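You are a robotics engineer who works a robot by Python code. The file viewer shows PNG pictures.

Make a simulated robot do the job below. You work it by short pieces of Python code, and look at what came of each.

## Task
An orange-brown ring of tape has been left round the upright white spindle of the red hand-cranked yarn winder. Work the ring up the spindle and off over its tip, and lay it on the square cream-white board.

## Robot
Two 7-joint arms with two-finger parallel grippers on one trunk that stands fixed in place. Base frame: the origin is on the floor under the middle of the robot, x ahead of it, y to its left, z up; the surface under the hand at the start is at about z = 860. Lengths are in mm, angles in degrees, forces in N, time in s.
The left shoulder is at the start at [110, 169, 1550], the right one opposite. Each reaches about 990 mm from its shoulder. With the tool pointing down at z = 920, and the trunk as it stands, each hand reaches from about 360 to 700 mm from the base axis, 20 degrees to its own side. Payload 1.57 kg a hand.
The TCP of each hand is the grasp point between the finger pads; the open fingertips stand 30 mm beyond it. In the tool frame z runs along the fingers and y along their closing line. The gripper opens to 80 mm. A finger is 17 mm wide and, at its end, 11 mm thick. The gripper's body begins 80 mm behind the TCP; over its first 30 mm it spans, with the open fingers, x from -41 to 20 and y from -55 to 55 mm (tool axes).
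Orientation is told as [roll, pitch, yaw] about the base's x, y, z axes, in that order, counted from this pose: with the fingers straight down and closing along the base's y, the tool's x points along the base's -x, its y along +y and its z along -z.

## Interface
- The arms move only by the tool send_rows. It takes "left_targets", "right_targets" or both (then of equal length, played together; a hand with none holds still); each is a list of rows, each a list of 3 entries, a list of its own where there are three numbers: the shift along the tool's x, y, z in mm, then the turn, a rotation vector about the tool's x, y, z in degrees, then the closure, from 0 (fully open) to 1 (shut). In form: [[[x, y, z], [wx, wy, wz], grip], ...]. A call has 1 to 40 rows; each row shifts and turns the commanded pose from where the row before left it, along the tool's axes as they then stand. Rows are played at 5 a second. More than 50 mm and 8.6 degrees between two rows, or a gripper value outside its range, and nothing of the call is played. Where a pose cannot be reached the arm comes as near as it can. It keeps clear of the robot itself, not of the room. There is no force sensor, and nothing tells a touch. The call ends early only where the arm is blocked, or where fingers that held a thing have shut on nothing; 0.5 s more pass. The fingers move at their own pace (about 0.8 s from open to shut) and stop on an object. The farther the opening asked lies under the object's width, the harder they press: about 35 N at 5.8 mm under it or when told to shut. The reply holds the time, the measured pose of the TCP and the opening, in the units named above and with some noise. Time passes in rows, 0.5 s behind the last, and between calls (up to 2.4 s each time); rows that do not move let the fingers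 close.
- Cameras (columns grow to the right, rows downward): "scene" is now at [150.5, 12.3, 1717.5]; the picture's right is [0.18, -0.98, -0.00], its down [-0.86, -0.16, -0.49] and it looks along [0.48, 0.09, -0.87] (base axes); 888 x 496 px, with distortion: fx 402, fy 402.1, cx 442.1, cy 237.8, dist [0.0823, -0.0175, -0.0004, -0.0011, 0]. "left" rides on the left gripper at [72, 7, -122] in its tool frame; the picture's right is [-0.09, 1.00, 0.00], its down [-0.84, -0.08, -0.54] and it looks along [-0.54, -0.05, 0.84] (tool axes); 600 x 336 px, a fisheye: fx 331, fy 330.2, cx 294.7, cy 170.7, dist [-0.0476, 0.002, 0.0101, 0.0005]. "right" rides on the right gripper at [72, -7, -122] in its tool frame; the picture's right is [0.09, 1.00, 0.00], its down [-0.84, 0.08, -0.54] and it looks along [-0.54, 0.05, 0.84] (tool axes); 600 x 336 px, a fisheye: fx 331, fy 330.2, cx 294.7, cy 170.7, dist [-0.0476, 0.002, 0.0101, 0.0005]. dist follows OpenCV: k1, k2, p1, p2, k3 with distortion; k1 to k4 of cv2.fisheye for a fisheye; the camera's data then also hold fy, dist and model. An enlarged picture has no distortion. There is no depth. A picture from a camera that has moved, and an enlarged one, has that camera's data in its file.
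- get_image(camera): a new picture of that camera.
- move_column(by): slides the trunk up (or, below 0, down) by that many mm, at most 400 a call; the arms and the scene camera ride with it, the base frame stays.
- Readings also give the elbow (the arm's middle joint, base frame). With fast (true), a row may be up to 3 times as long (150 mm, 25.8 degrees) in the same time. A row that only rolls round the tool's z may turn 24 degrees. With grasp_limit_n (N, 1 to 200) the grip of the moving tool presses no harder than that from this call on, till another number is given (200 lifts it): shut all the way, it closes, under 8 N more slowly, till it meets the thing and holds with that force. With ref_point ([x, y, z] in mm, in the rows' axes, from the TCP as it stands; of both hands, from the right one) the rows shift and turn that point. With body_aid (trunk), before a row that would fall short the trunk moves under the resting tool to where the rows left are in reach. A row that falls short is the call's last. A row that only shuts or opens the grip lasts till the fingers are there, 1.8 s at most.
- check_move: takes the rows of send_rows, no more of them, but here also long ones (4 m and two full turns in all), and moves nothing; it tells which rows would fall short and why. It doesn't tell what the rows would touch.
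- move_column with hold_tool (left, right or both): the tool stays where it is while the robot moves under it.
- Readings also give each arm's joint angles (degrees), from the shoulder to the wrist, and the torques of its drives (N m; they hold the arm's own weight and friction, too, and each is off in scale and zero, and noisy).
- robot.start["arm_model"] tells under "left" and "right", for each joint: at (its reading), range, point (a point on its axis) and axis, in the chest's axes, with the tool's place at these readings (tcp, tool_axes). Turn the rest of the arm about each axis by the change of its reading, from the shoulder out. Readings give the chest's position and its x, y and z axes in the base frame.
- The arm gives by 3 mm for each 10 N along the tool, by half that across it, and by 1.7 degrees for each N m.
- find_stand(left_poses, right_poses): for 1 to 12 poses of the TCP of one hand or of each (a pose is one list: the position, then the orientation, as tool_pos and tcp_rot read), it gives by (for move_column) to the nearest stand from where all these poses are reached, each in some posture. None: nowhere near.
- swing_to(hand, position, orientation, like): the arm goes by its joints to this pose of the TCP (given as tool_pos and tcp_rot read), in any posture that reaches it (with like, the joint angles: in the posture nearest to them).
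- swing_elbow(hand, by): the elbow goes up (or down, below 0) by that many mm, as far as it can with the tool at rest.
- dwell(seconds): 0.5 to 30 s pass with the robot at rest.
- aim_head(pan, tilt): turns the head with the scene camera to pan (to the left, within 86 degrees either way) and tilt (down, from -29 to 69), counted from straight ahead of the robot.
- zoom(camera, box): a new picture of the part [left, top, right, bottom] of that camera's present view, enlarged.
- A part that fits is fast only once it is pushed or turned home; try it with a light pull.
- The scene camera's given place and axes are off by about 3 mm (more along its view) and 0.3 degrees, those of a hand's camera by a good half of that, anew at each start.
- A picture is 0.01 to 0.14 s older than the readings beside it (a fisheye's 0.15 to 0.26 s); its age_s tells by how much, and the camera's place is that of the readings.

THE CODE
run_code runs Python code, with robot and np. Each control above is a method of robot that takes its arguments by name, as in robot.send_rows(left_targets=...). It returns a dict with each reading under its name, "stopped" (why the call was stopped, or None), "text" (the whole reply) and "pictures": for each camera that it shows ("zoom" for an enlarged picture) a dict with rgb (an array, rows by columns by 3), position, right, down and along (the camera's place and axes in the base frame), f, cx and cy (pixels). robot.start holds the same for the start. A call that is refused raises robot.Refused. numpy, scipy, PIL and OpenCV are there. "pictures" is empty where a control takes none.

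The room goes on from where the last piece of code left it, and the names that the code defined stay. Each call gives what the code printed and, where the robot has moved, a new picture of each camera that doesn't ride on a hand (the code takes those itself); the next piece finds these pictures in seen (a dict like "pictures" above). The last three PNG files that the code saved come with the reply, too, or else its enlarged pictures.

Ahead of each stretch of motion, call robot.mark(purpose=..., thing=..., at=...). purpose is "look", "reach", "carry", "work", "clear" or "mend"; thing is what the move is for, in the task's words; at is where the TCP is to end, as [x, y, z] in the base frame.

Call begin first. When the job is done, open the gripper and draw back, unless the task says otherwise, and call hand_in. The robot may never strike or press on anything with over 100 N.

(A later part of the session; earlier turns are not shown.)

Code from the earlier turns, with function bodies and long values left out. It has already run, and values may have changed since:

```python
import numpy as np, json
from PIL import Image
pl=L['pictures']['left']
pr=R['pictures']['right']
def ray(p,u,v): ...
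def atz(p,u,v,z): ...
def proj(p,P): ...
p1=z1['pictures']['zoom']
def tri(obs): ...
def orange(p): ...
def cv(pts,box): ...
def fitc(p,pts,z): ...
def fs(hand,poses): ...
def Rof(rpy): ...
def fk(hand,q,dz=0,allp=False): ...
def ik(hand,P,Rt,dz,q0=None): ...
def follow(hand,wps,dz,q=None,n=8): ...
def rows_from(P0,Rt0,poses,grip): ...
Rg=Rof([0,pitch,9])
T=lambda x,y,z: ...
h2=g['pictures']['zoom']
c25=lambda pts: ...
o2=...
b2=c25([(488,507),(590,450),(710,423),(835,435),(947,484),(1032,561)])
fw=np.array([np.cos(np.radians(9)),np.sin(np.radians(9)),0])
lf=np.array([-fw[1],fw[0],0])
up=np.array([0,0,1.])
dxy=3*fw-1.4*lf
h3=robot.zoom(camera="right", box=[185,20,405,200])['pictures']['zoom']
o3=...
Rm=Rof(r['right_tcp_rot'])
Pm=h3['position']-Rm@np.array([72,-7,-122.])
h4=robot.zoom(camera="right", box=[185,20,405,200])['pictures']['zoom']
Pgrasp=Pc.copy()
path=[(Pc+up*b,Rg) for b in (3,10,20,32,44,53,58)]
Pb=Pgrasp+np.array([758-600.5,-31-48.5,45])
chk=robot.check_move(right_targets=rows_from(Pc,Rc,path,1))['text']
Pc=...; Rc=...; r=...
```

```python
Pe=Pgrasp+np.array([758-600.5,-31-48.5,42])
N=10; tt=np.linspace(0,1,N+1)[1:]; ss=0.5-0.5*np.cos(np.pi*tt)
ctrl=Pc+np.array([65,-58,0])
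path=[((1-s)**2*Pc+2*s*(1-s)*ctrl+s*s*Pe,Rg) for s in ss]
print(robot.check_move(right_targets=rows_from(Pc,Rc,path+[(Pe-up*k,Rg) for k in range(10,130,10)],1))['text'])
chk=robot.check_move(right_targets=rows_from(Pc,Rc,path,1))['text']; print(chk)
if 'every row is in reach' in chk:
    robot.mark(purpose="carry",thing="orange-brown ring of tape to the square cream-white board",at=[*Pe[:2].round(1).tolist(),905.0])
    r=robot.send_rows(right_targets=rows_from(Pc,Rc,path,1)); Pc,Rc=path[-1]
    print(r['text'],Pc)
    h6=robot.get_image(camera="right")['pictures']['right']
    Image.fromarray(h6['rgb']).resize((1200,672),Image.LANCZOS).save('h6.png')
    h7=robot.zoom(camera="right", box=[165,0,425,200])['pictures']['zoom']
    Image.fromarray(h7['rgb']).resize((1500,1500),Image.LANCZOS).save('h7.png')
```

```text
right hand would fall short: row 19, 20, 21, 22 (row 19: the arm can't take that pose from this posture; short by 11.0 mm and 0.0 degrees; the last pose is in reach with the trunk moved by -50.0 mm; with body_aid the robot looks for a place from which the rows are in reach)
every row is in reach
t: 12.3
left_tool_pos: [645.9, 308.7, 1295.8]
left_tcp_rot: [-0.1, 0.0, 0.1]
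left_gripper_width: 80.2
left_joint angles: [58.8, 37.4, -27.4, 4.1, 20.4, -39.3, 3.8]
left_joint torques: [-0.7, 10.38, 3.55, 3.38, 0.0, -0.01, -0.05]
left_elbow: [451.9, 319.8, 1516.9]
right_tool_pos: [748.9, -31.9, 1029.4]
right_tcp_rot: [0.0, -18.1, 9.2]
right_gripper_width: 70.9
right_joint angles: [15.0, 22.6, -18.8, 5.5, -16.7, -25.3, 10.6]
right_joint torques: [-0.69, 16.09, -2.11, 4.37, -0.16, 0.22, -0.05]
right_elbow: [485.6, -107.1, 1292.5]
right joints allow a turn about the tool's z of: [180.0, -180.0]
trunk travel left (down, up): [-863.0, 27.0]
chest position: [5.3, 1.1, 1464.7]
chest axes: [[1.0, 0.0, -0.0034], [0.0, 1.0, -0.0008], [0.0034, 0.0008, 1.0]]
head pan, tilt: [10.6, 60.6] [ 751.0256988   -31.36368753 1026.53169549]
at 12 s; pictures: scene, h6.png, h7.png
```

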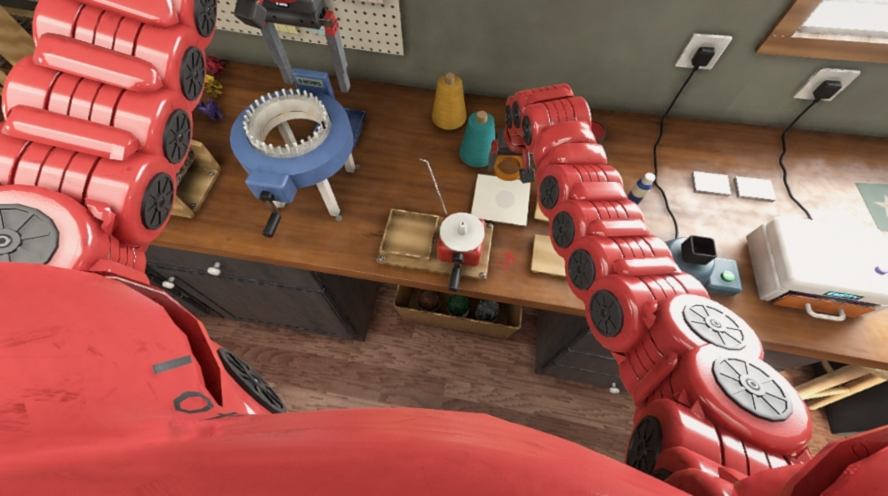

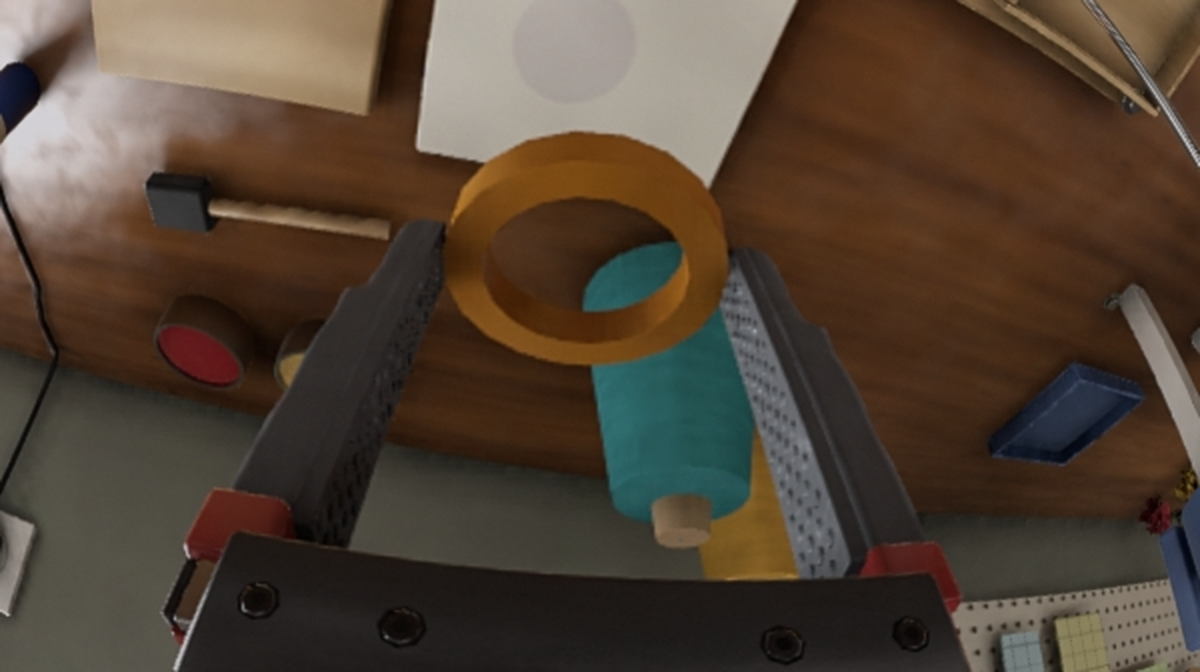

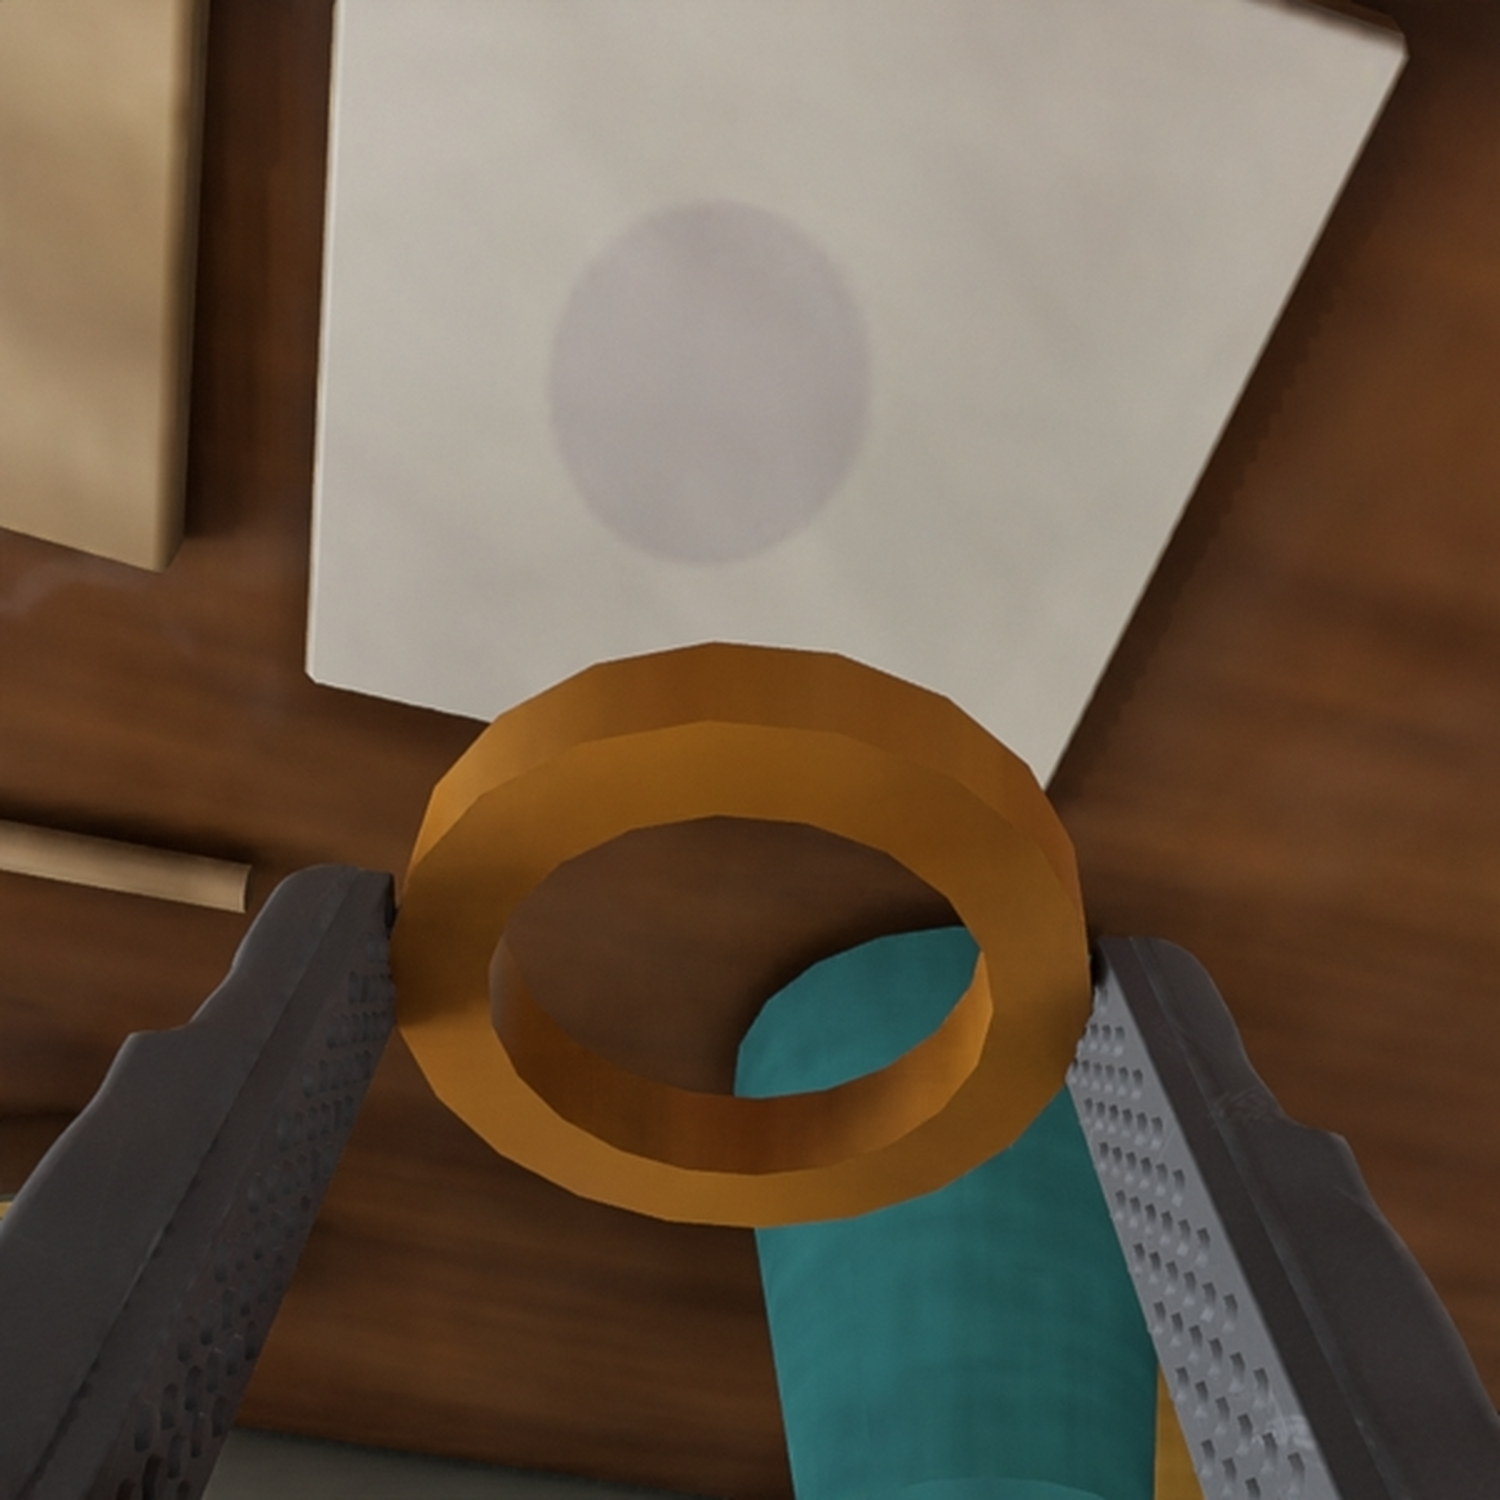

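```python
robot.mark(purpose="carry",thing="orange-brown ring of tape to the square cream-white board",at=[*Pe[:2].round(1).tolist(),905.0])
r=robot.move_column(by=-100); print(r['text'])
h8=robot.zoom(camera="right", box=[145,0,445,240])['pictures']['zoom']
Image.fromarray(h8['rgb']).resize((1500,1500),Image.LANCZOS).save('h8.png')
l8=robot.get_image(camera="left")['pictures']['left']
u,v=proj(l8,[758,-31,890])[0]; print(u,v)
l9=robot.zoom(camera="left", box=[max(0,int(u-45)),int(v-45),int(u+45),int(v+45)])['pictures']['zoom']
Image.fromarray(l9['rgb']).resize((1200,1200),Image.LANCZOS).save('l9.png')
```

```text
t: 14.2
left_tool_pos: [646.2, 307.6, 1199.0]
left_tcp_rot: [-0.1, 0.0, 0.1]
left_gripper_width: 80.2
left_joint angles: [58.1, 37.1, -27.0, 4.4, 19.6, -39.7, 3.8]
left_joint torques: [-0.21, 10.29, 3.58, 3.88, -0.02, -0.1, -0.05]
left_elbow: [452.3, 319.2, 1417.9]
right_tool_pos: [748.2, -32.2, 929.1]
right_tcp_rot: [-0.1, -17.9, 8.9]
right_gripper_width: 70.9
right_joint angles: [15.5, 23.1, -19.0, 4.8, -16.2, -24.9, 11.6]
right_joint torques: [-0.77, 15.43, -2.06, 4.68, -0.06, 0.25, -0.05]
right_elbow: [486.0, -110.3, 1194.6]
trunk travel left (down, up): [-763.0, 127.0]
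chest position: [4.6, 1.6, 1363.5]
chest axes: [[1.0, 0.0, -0.0032], [-0.0001, 1.0, -0.0007], [0.0032, 0.0007, 1.0]]
head pan, tilt: [10.6, 60.6]
100.46251839514971 139.8541893220265
at 14 s; pictures: scene, h8.png, l9.png
```

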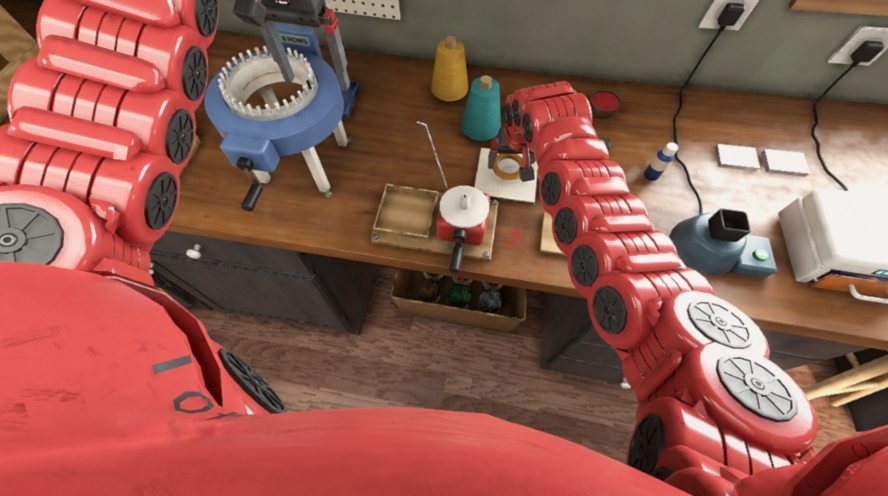

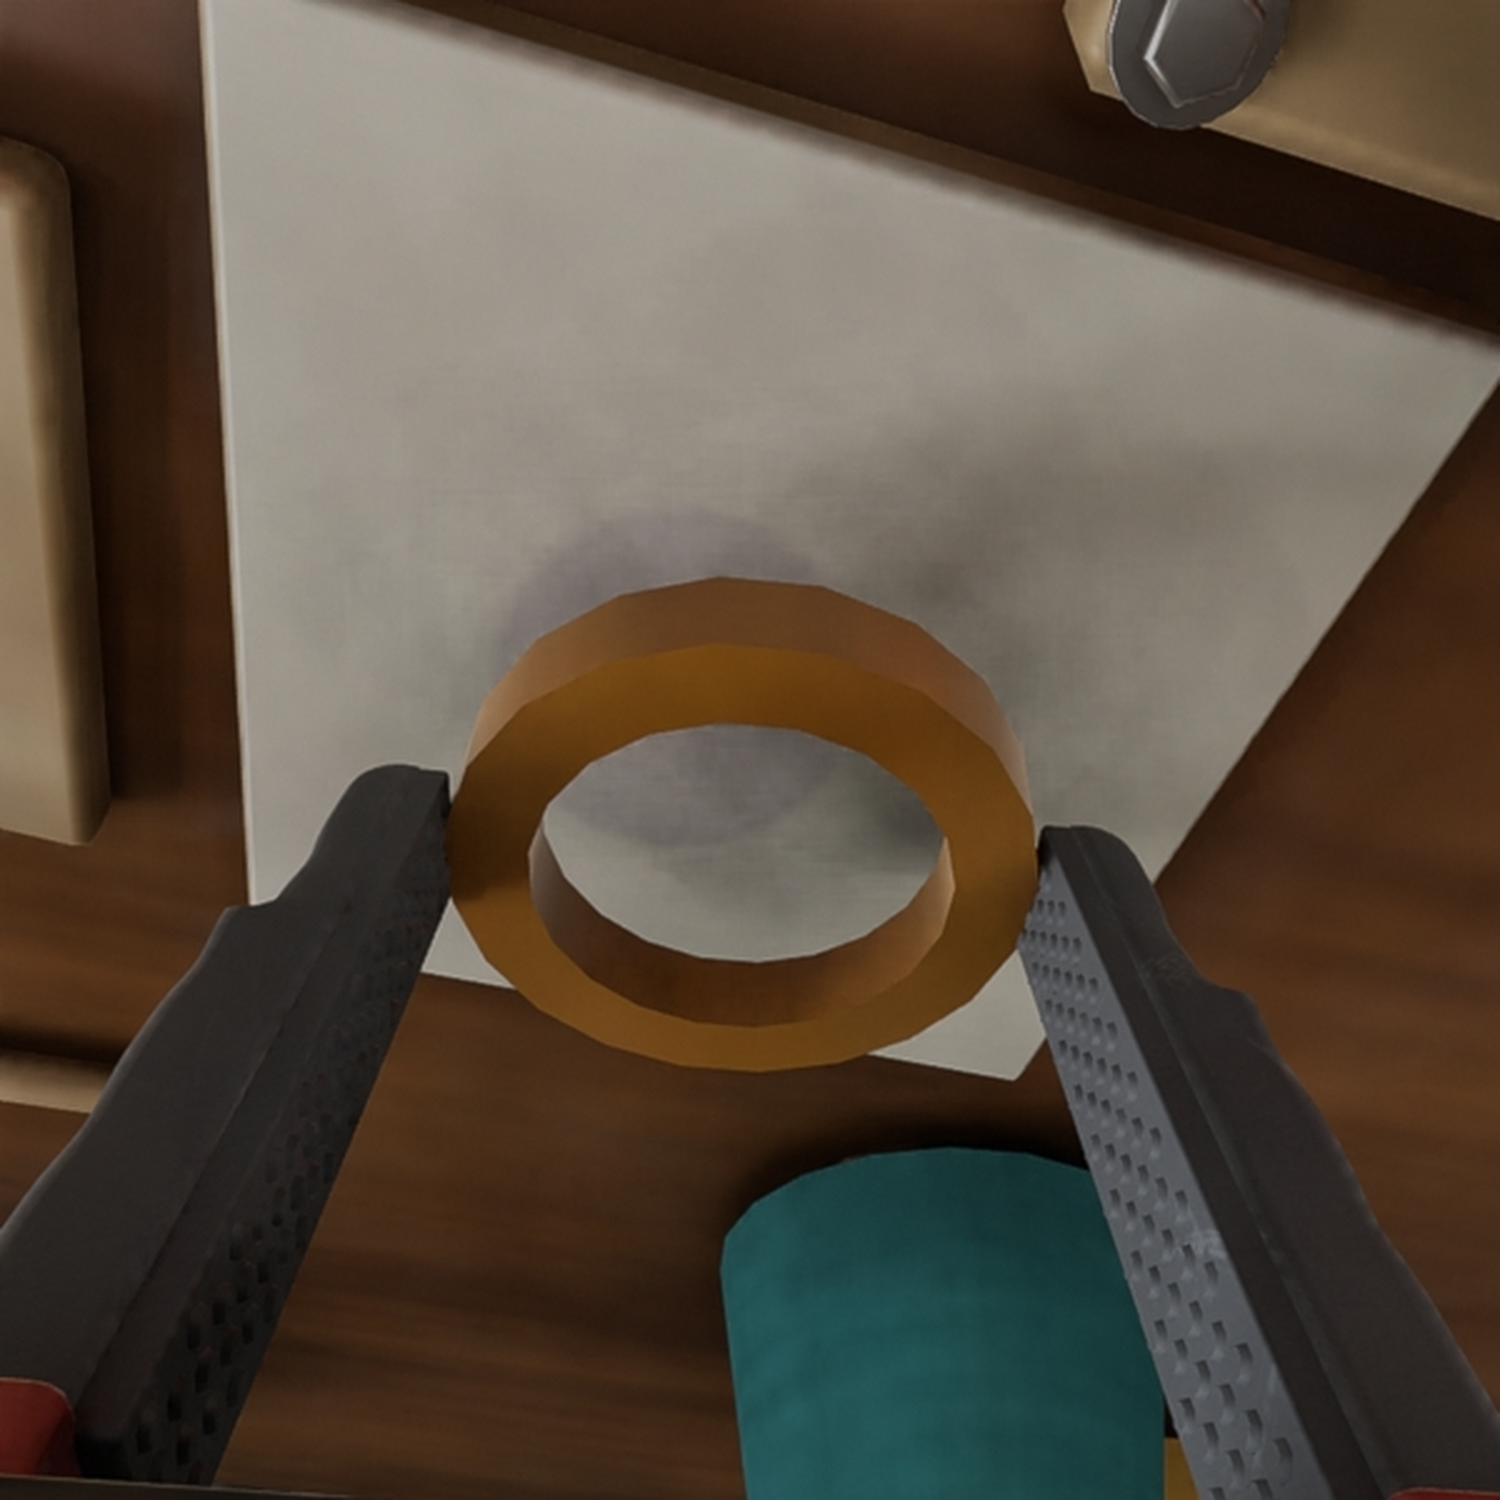

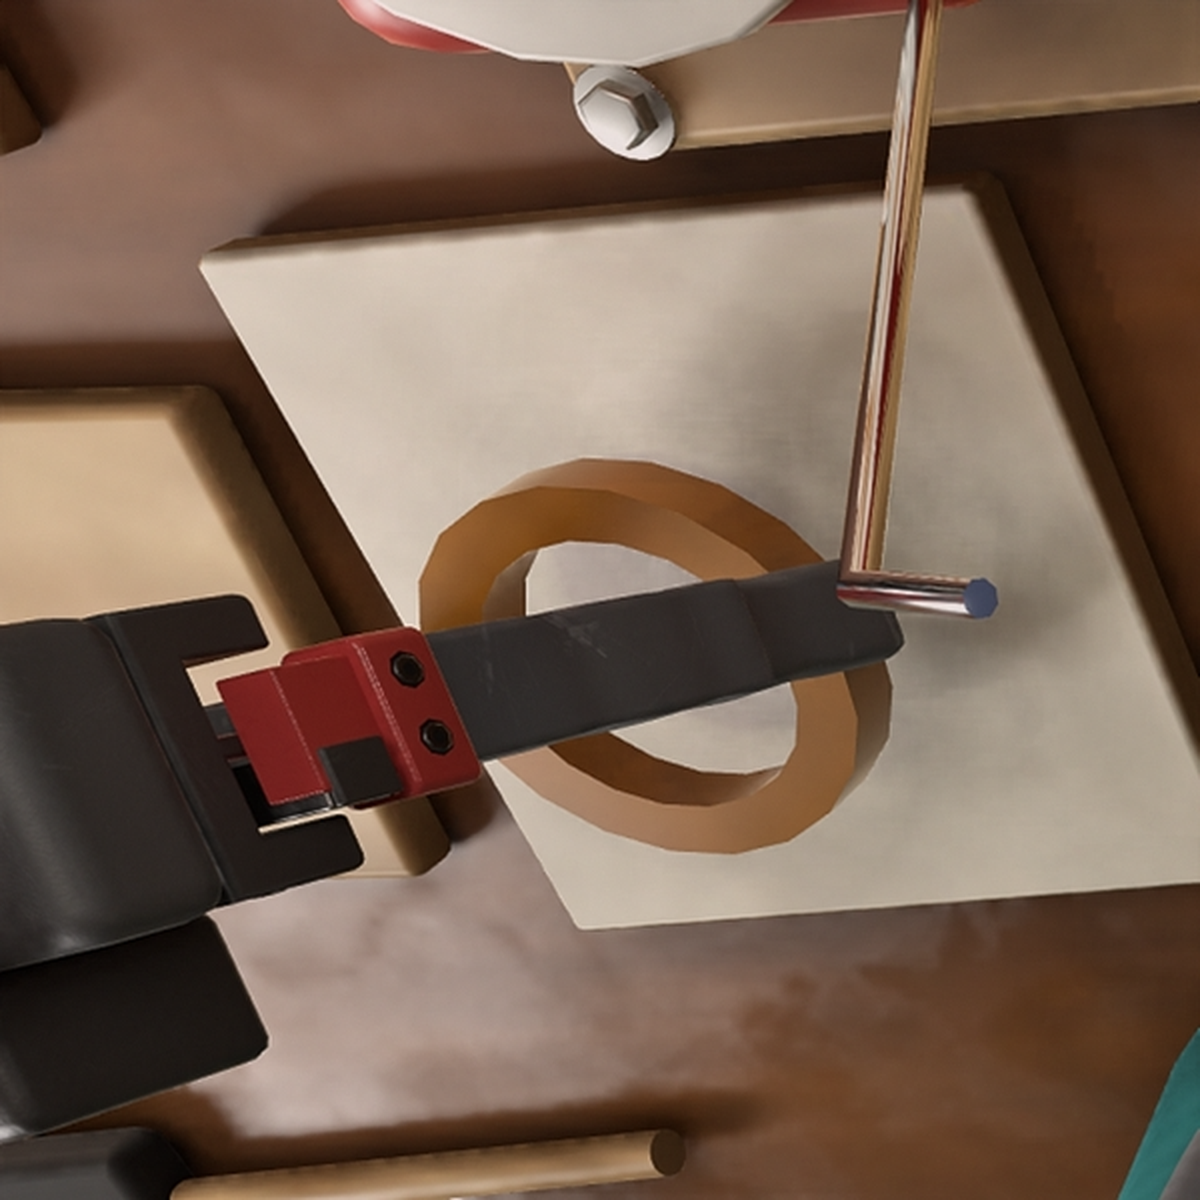

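```python
c2=lambda pts:[((u+.5)/2-.5,(v+.5)/2-.5) for u,v in pts]
# board edges in both views, for several heights
for z in (866,868,870,872,874):
    hr=np.array([atz(h8,*p,z) for p in c25([(207,20),(231,450),(253,890)])]); hl=np.array([atz(h8,*p,z) for p in c25([(1490,394),(1300,673),(1170,860)])])
    lr=np.array([atz(l9,*p,z) for p in c2([(205,277),(400,614),(570,914)])])
    h7r=np.array([atz(h7,*p,z) for p in c25([(338,20),(312,660)])]); h7l=np.array([atz(h7,*p,z) for p in c25([(1400,72),(1055,770)])])
    print(z,'right edge h8,l9,h7',hr[:,1].mean().round(1),lr[:,1].mean().round(1),h7r[:,1].mean().round(1),'width h8,h7',(hl[:,1].mean()-hr[:,1].mean()).round(1),(h7l[:,1].mean()-h7r[:,1].mean()).round(1))
o8=c25([(715,643),(825,654),(921,693),(993,750),(1032,820),(1015,948),(973,1000),(913,1039),(838,1062),(760,1071),(682,1066),(603,1044),(536,1008),(486,961),(453,901),(468,766),(523,706),(609,662)])
o9=c2([(419,584),(440,535),(484,500),(545,486),(857,716),(855,762),(833,808),(791,839),(734,853),(666,850),(594,827),(526,788)])
for z in (903,905,907,909): print(z,fitc(h8,o8,z),fitc(l9,o9,z))
print(tri([(h8,*c25([(1016,1080)])[0]),(h2,*c25([(457,1387)])[0]),(pl,335/2,275/2),(pr,902/2,296/2)]))
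print(tri([(h7,*c25([(312,680)])[0]),(l9,*c2([(580,928)])[0]),(p1,677,102)]))
```

```text
866 right edge h8,l9,h7 -102.0 -102.8 -100.1 width h8,h7 144.2 141.4
868 right edge h8,l9,h7 -101.4 -100.9 -99.8 width h8,h7 142.4 140.3
870 right edge h8,l9,h7 -100.9 -99.1 -99.4 width h8,h7 140.5 139.2
872 right edge h8,l9,h7 -100.3 -97.3 -99.1 width h8,h7 138.7 138.1
874 right edge h8,l9,h7 -99.7 -95.4 -98.7 width h8,h7 136.9 137.0
903 (array([765.3, -30.2,  37.7]), 0.16) (array([757.6, -32.9,  36.2]), 0.14)
905 (array([763.3, -30.6,  37. ]), 0.16) (array([756.7, -31.2,  36. ]), 0.14)
907 (array([761.4, -31. ,  36.4]), 0.15) (array([755.8, -29.5,  35.8]), 0.14)
909 (array([759.4, -31.5,  35.8]), 0.15) (array([755. , -27.9,  35.7]), 0.14)
(array([827.5,  36.9, 873.5]), [0.5, 1.4, 1.9, 1.5])
(array([824.3, -96. , 874.5]), [3.5, 1.7, 2.0])
at 14 s; pictures: none, as the robot has not moved
```

```python
Pc=Pc-100*up
path=[(Pc-up*b,Rg) for b in (4,11,17,21,23,24)]
robot.mark(purpose="carry",thing="orange-brown ring of tape onto the square cream-white board",at=path[-1][0].round(1).tolist())
r=robot.send_rows(right_targets=rows_from(Pc,Rc,path,1)); Pc,Rc=path[-1]
print(r['stopped'],r['right_tool_pos'],r['right_tcp_rot'],r['right_gripper_width'],r['right_joint torques'],Pc)
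h9=robot.zoom(camera="right", box=[145,0,445,240])['pictures']['zoom']
Image.fromarray(h9['rgb']).resize((1500,1500),Image.LANCZOS).save('h9.png')
l10=robot.zoom(camera="left", box=[max(0,int(u-45)),int(v-45),int(u+45),int(v+45)])['pictures']['zoom']
Image.fromarray(l10['rgb']).resize((1200,1200),Image.LANCZOS).save('l10.png')
```

```text
None [748.4, -33.1, 906.4] [-0.2, -18.1, 9.0] 70.9 [0.48, 11.74, -0.79, -0.18, -0.3, -0.33, -0.02] [751.0256988  -31.36368753 902.53169549]
at 16 s; pictures: scene, h9.png, l10.png
```

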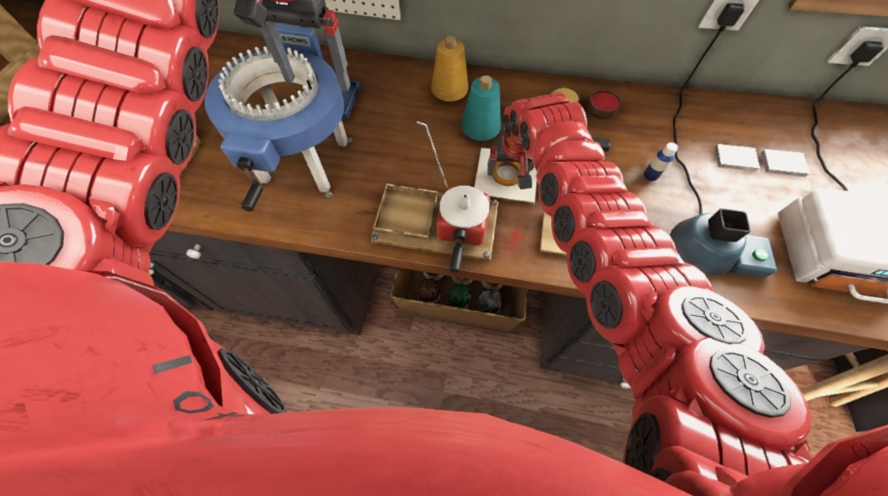

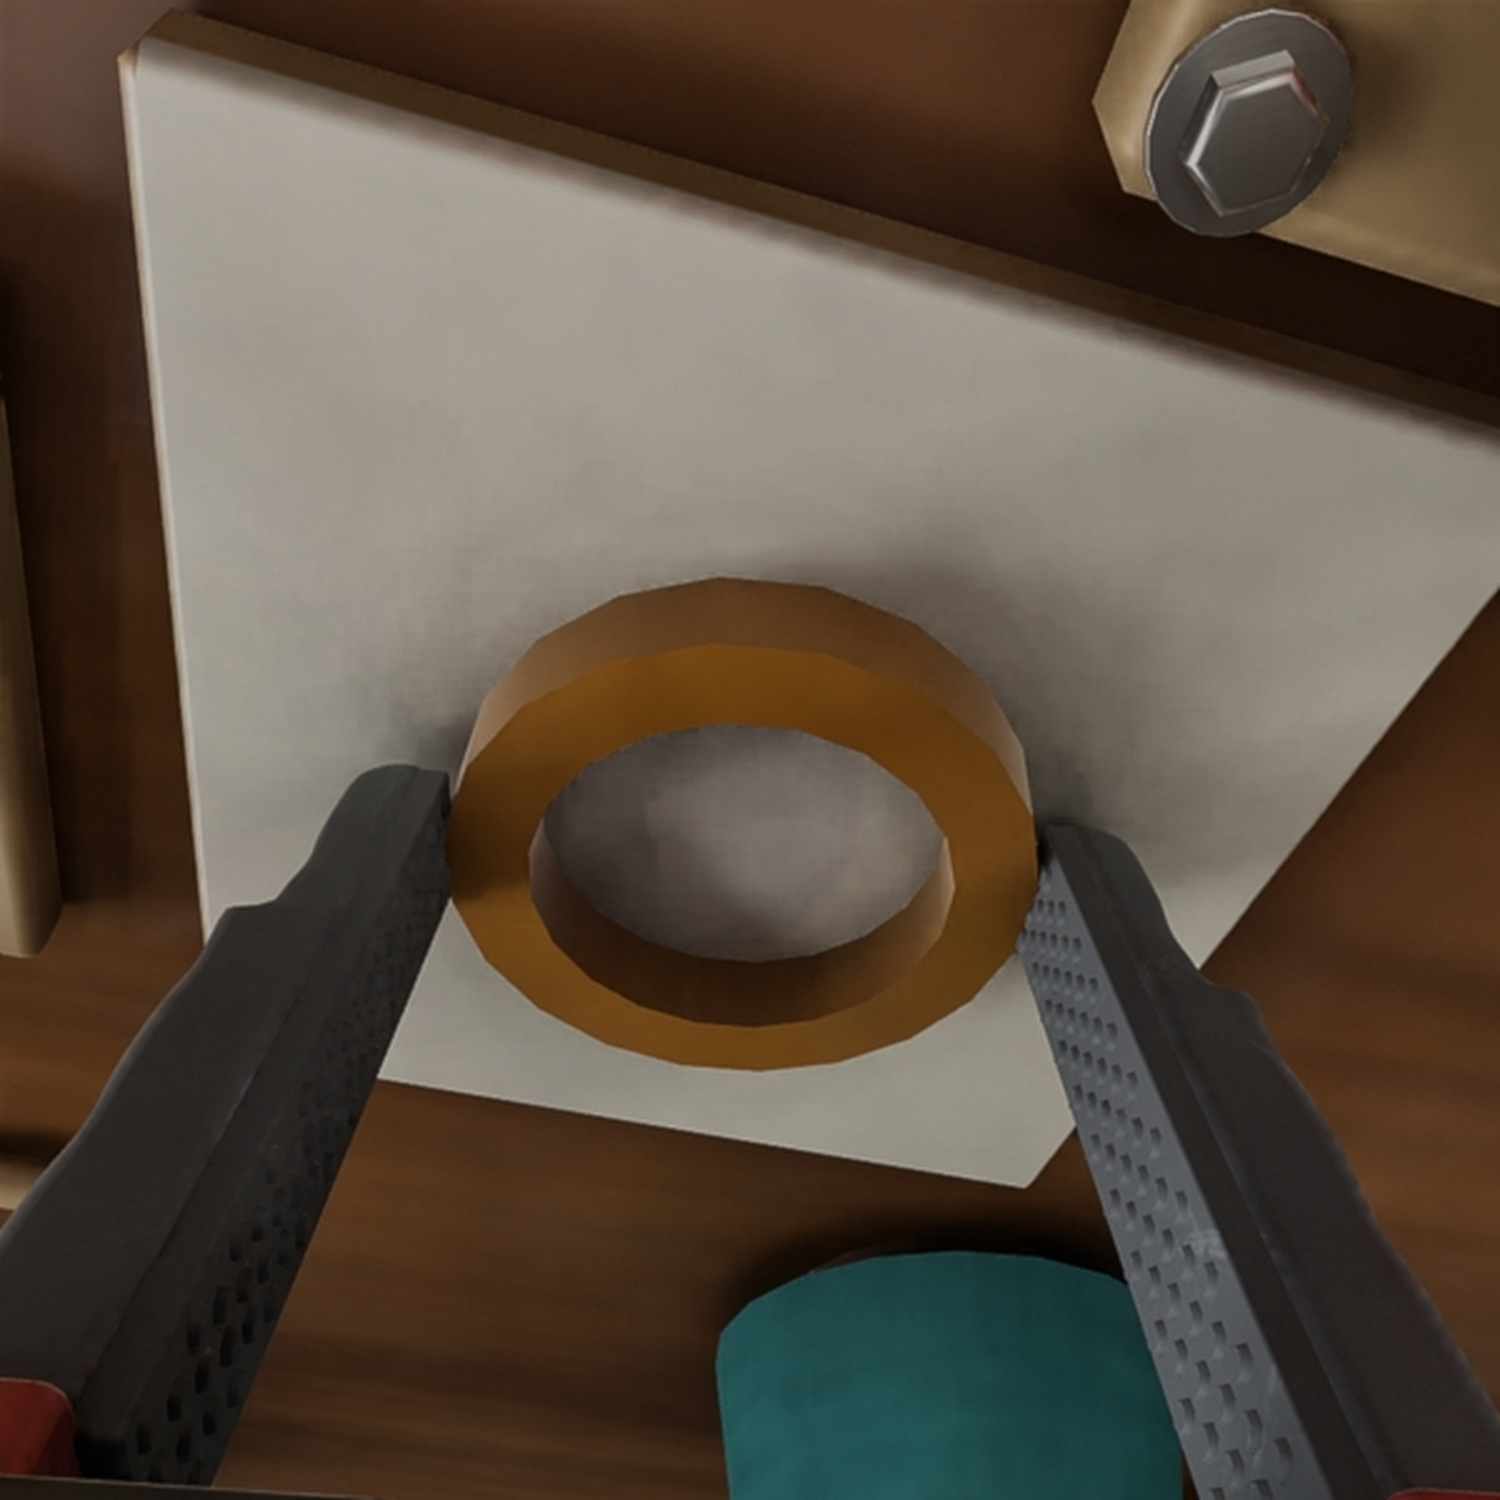

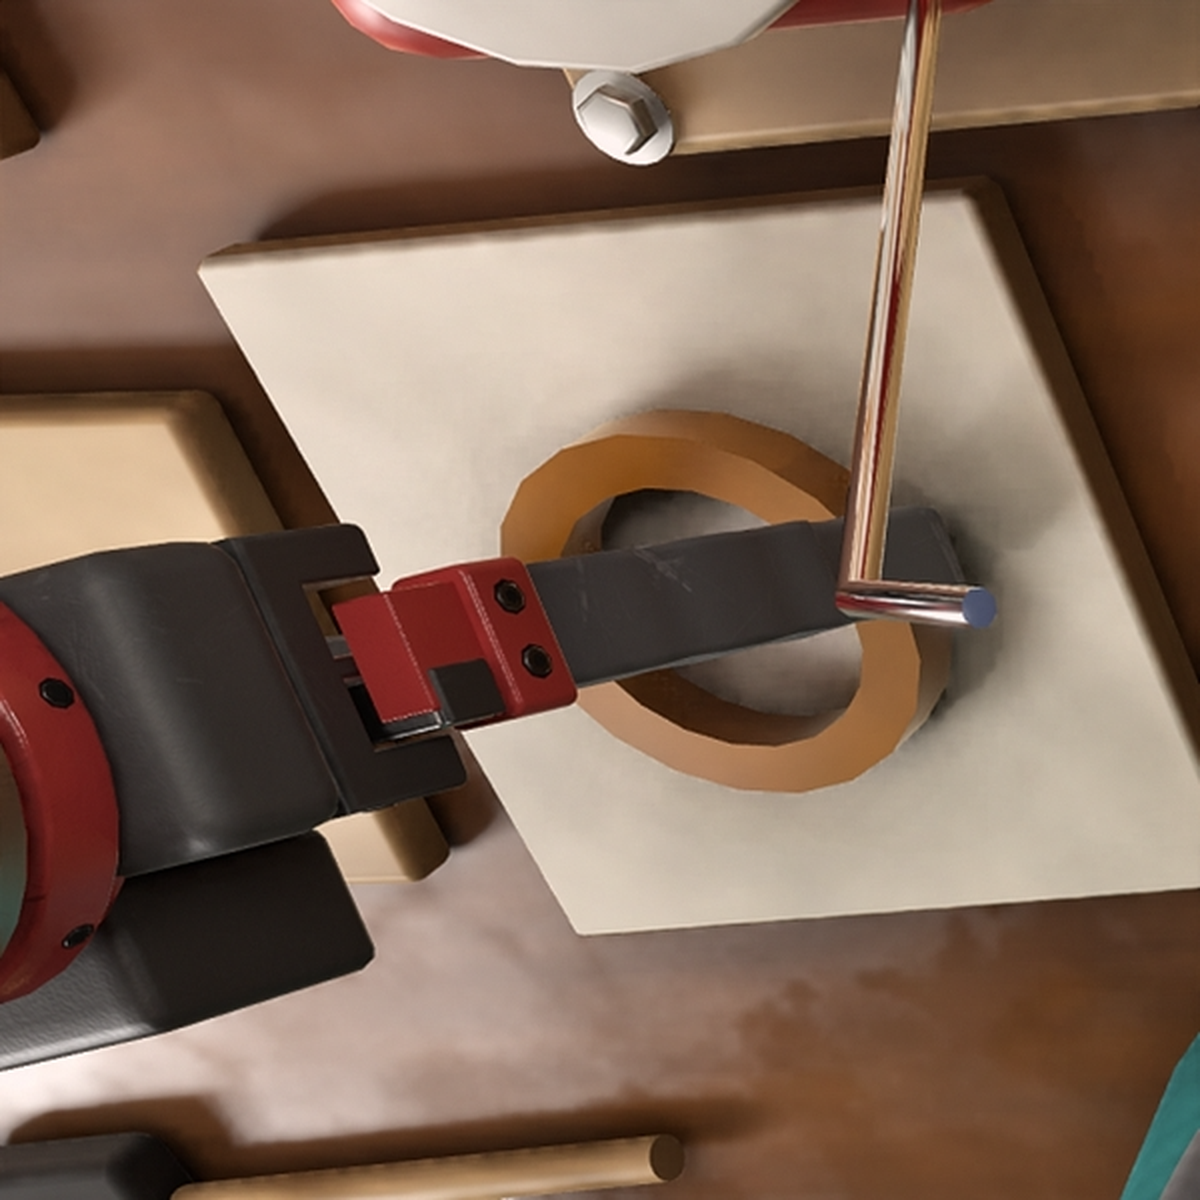

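```python
path=[(Pc,Rg)]+[(Pc+np.array(d,float),Rg) for d in ((0,0,4),(0,0,14),(0,0,32),(-4,-6,57),(-11,-18,83),(-19,-33,105),(-25,-45,118),(-28,-50,123))]
chk=robot.check_move(right_targets=rows_from(Pc,Rc,path,0))['text']; print(chk)
if 'every row is in reach' in chk:
    robot.mark(purpose="clear",thing="orange-brown ring of tape",at=path[-1][0].round(1).tolist())
    r=robot.send_rows(right_targets=rows_from(Pc,Rc,path,0)); Pc,Rc=path[-1]
    print(r['stopped'],r['right_tool_pos'],r['right_tcp_rot'],r['right_gripper_width'])
    s9=robot.zoom(camera="scene", box=[365,120,575,280])['pictures']['zoom']
    Image.fromarray(s9['rgb']).save('s9.png')
    l11=robot.zoom(camera="left", box=[max(0,int(u-60)),int(v-60),int(u+60),int(v+60)])['pictures']['zoom']
    Image.fromarray(l11['rgb']).save('l11.png')
```

```text
every row is in reach
None [721.3, -81.6, 1026.4] [-0.1, -18.0, 9.0] 80.0
at 18 s; pictures: scene, s9.png, l11.png
```

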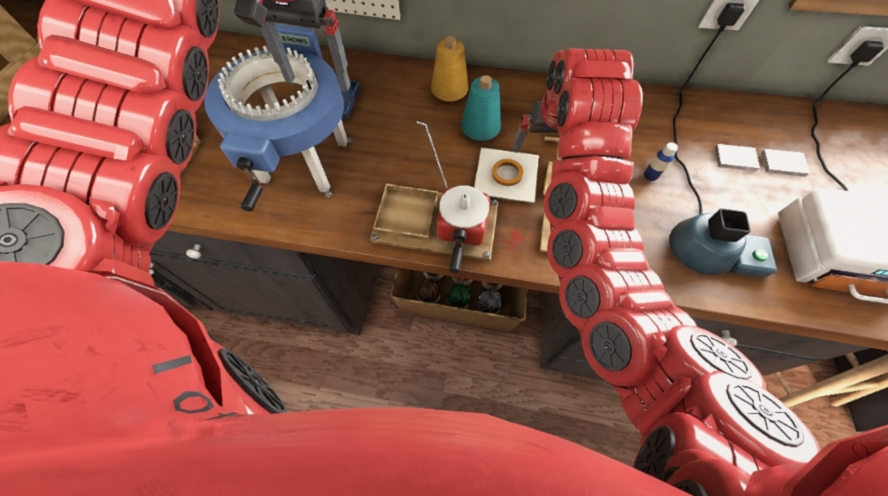

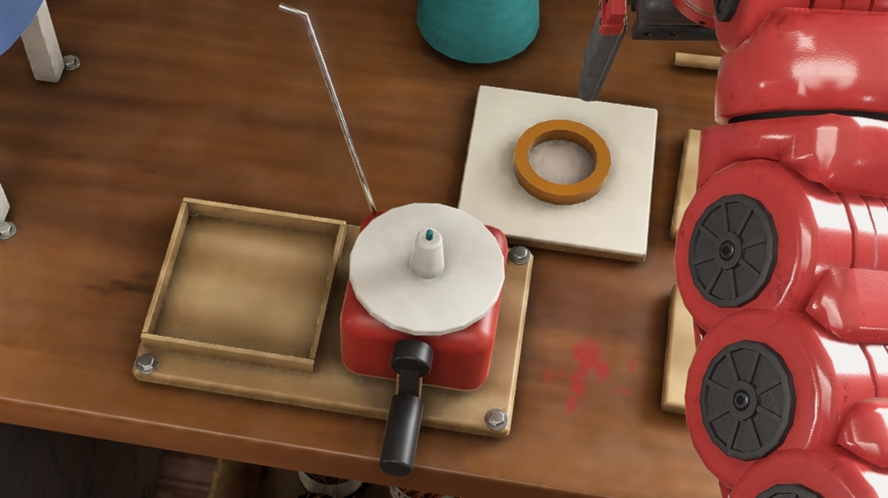

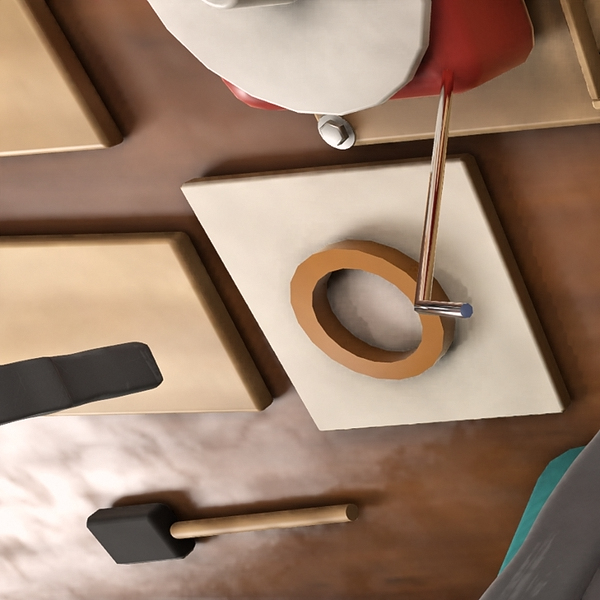

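Request:
hand_in()

```text
Handed in.
```

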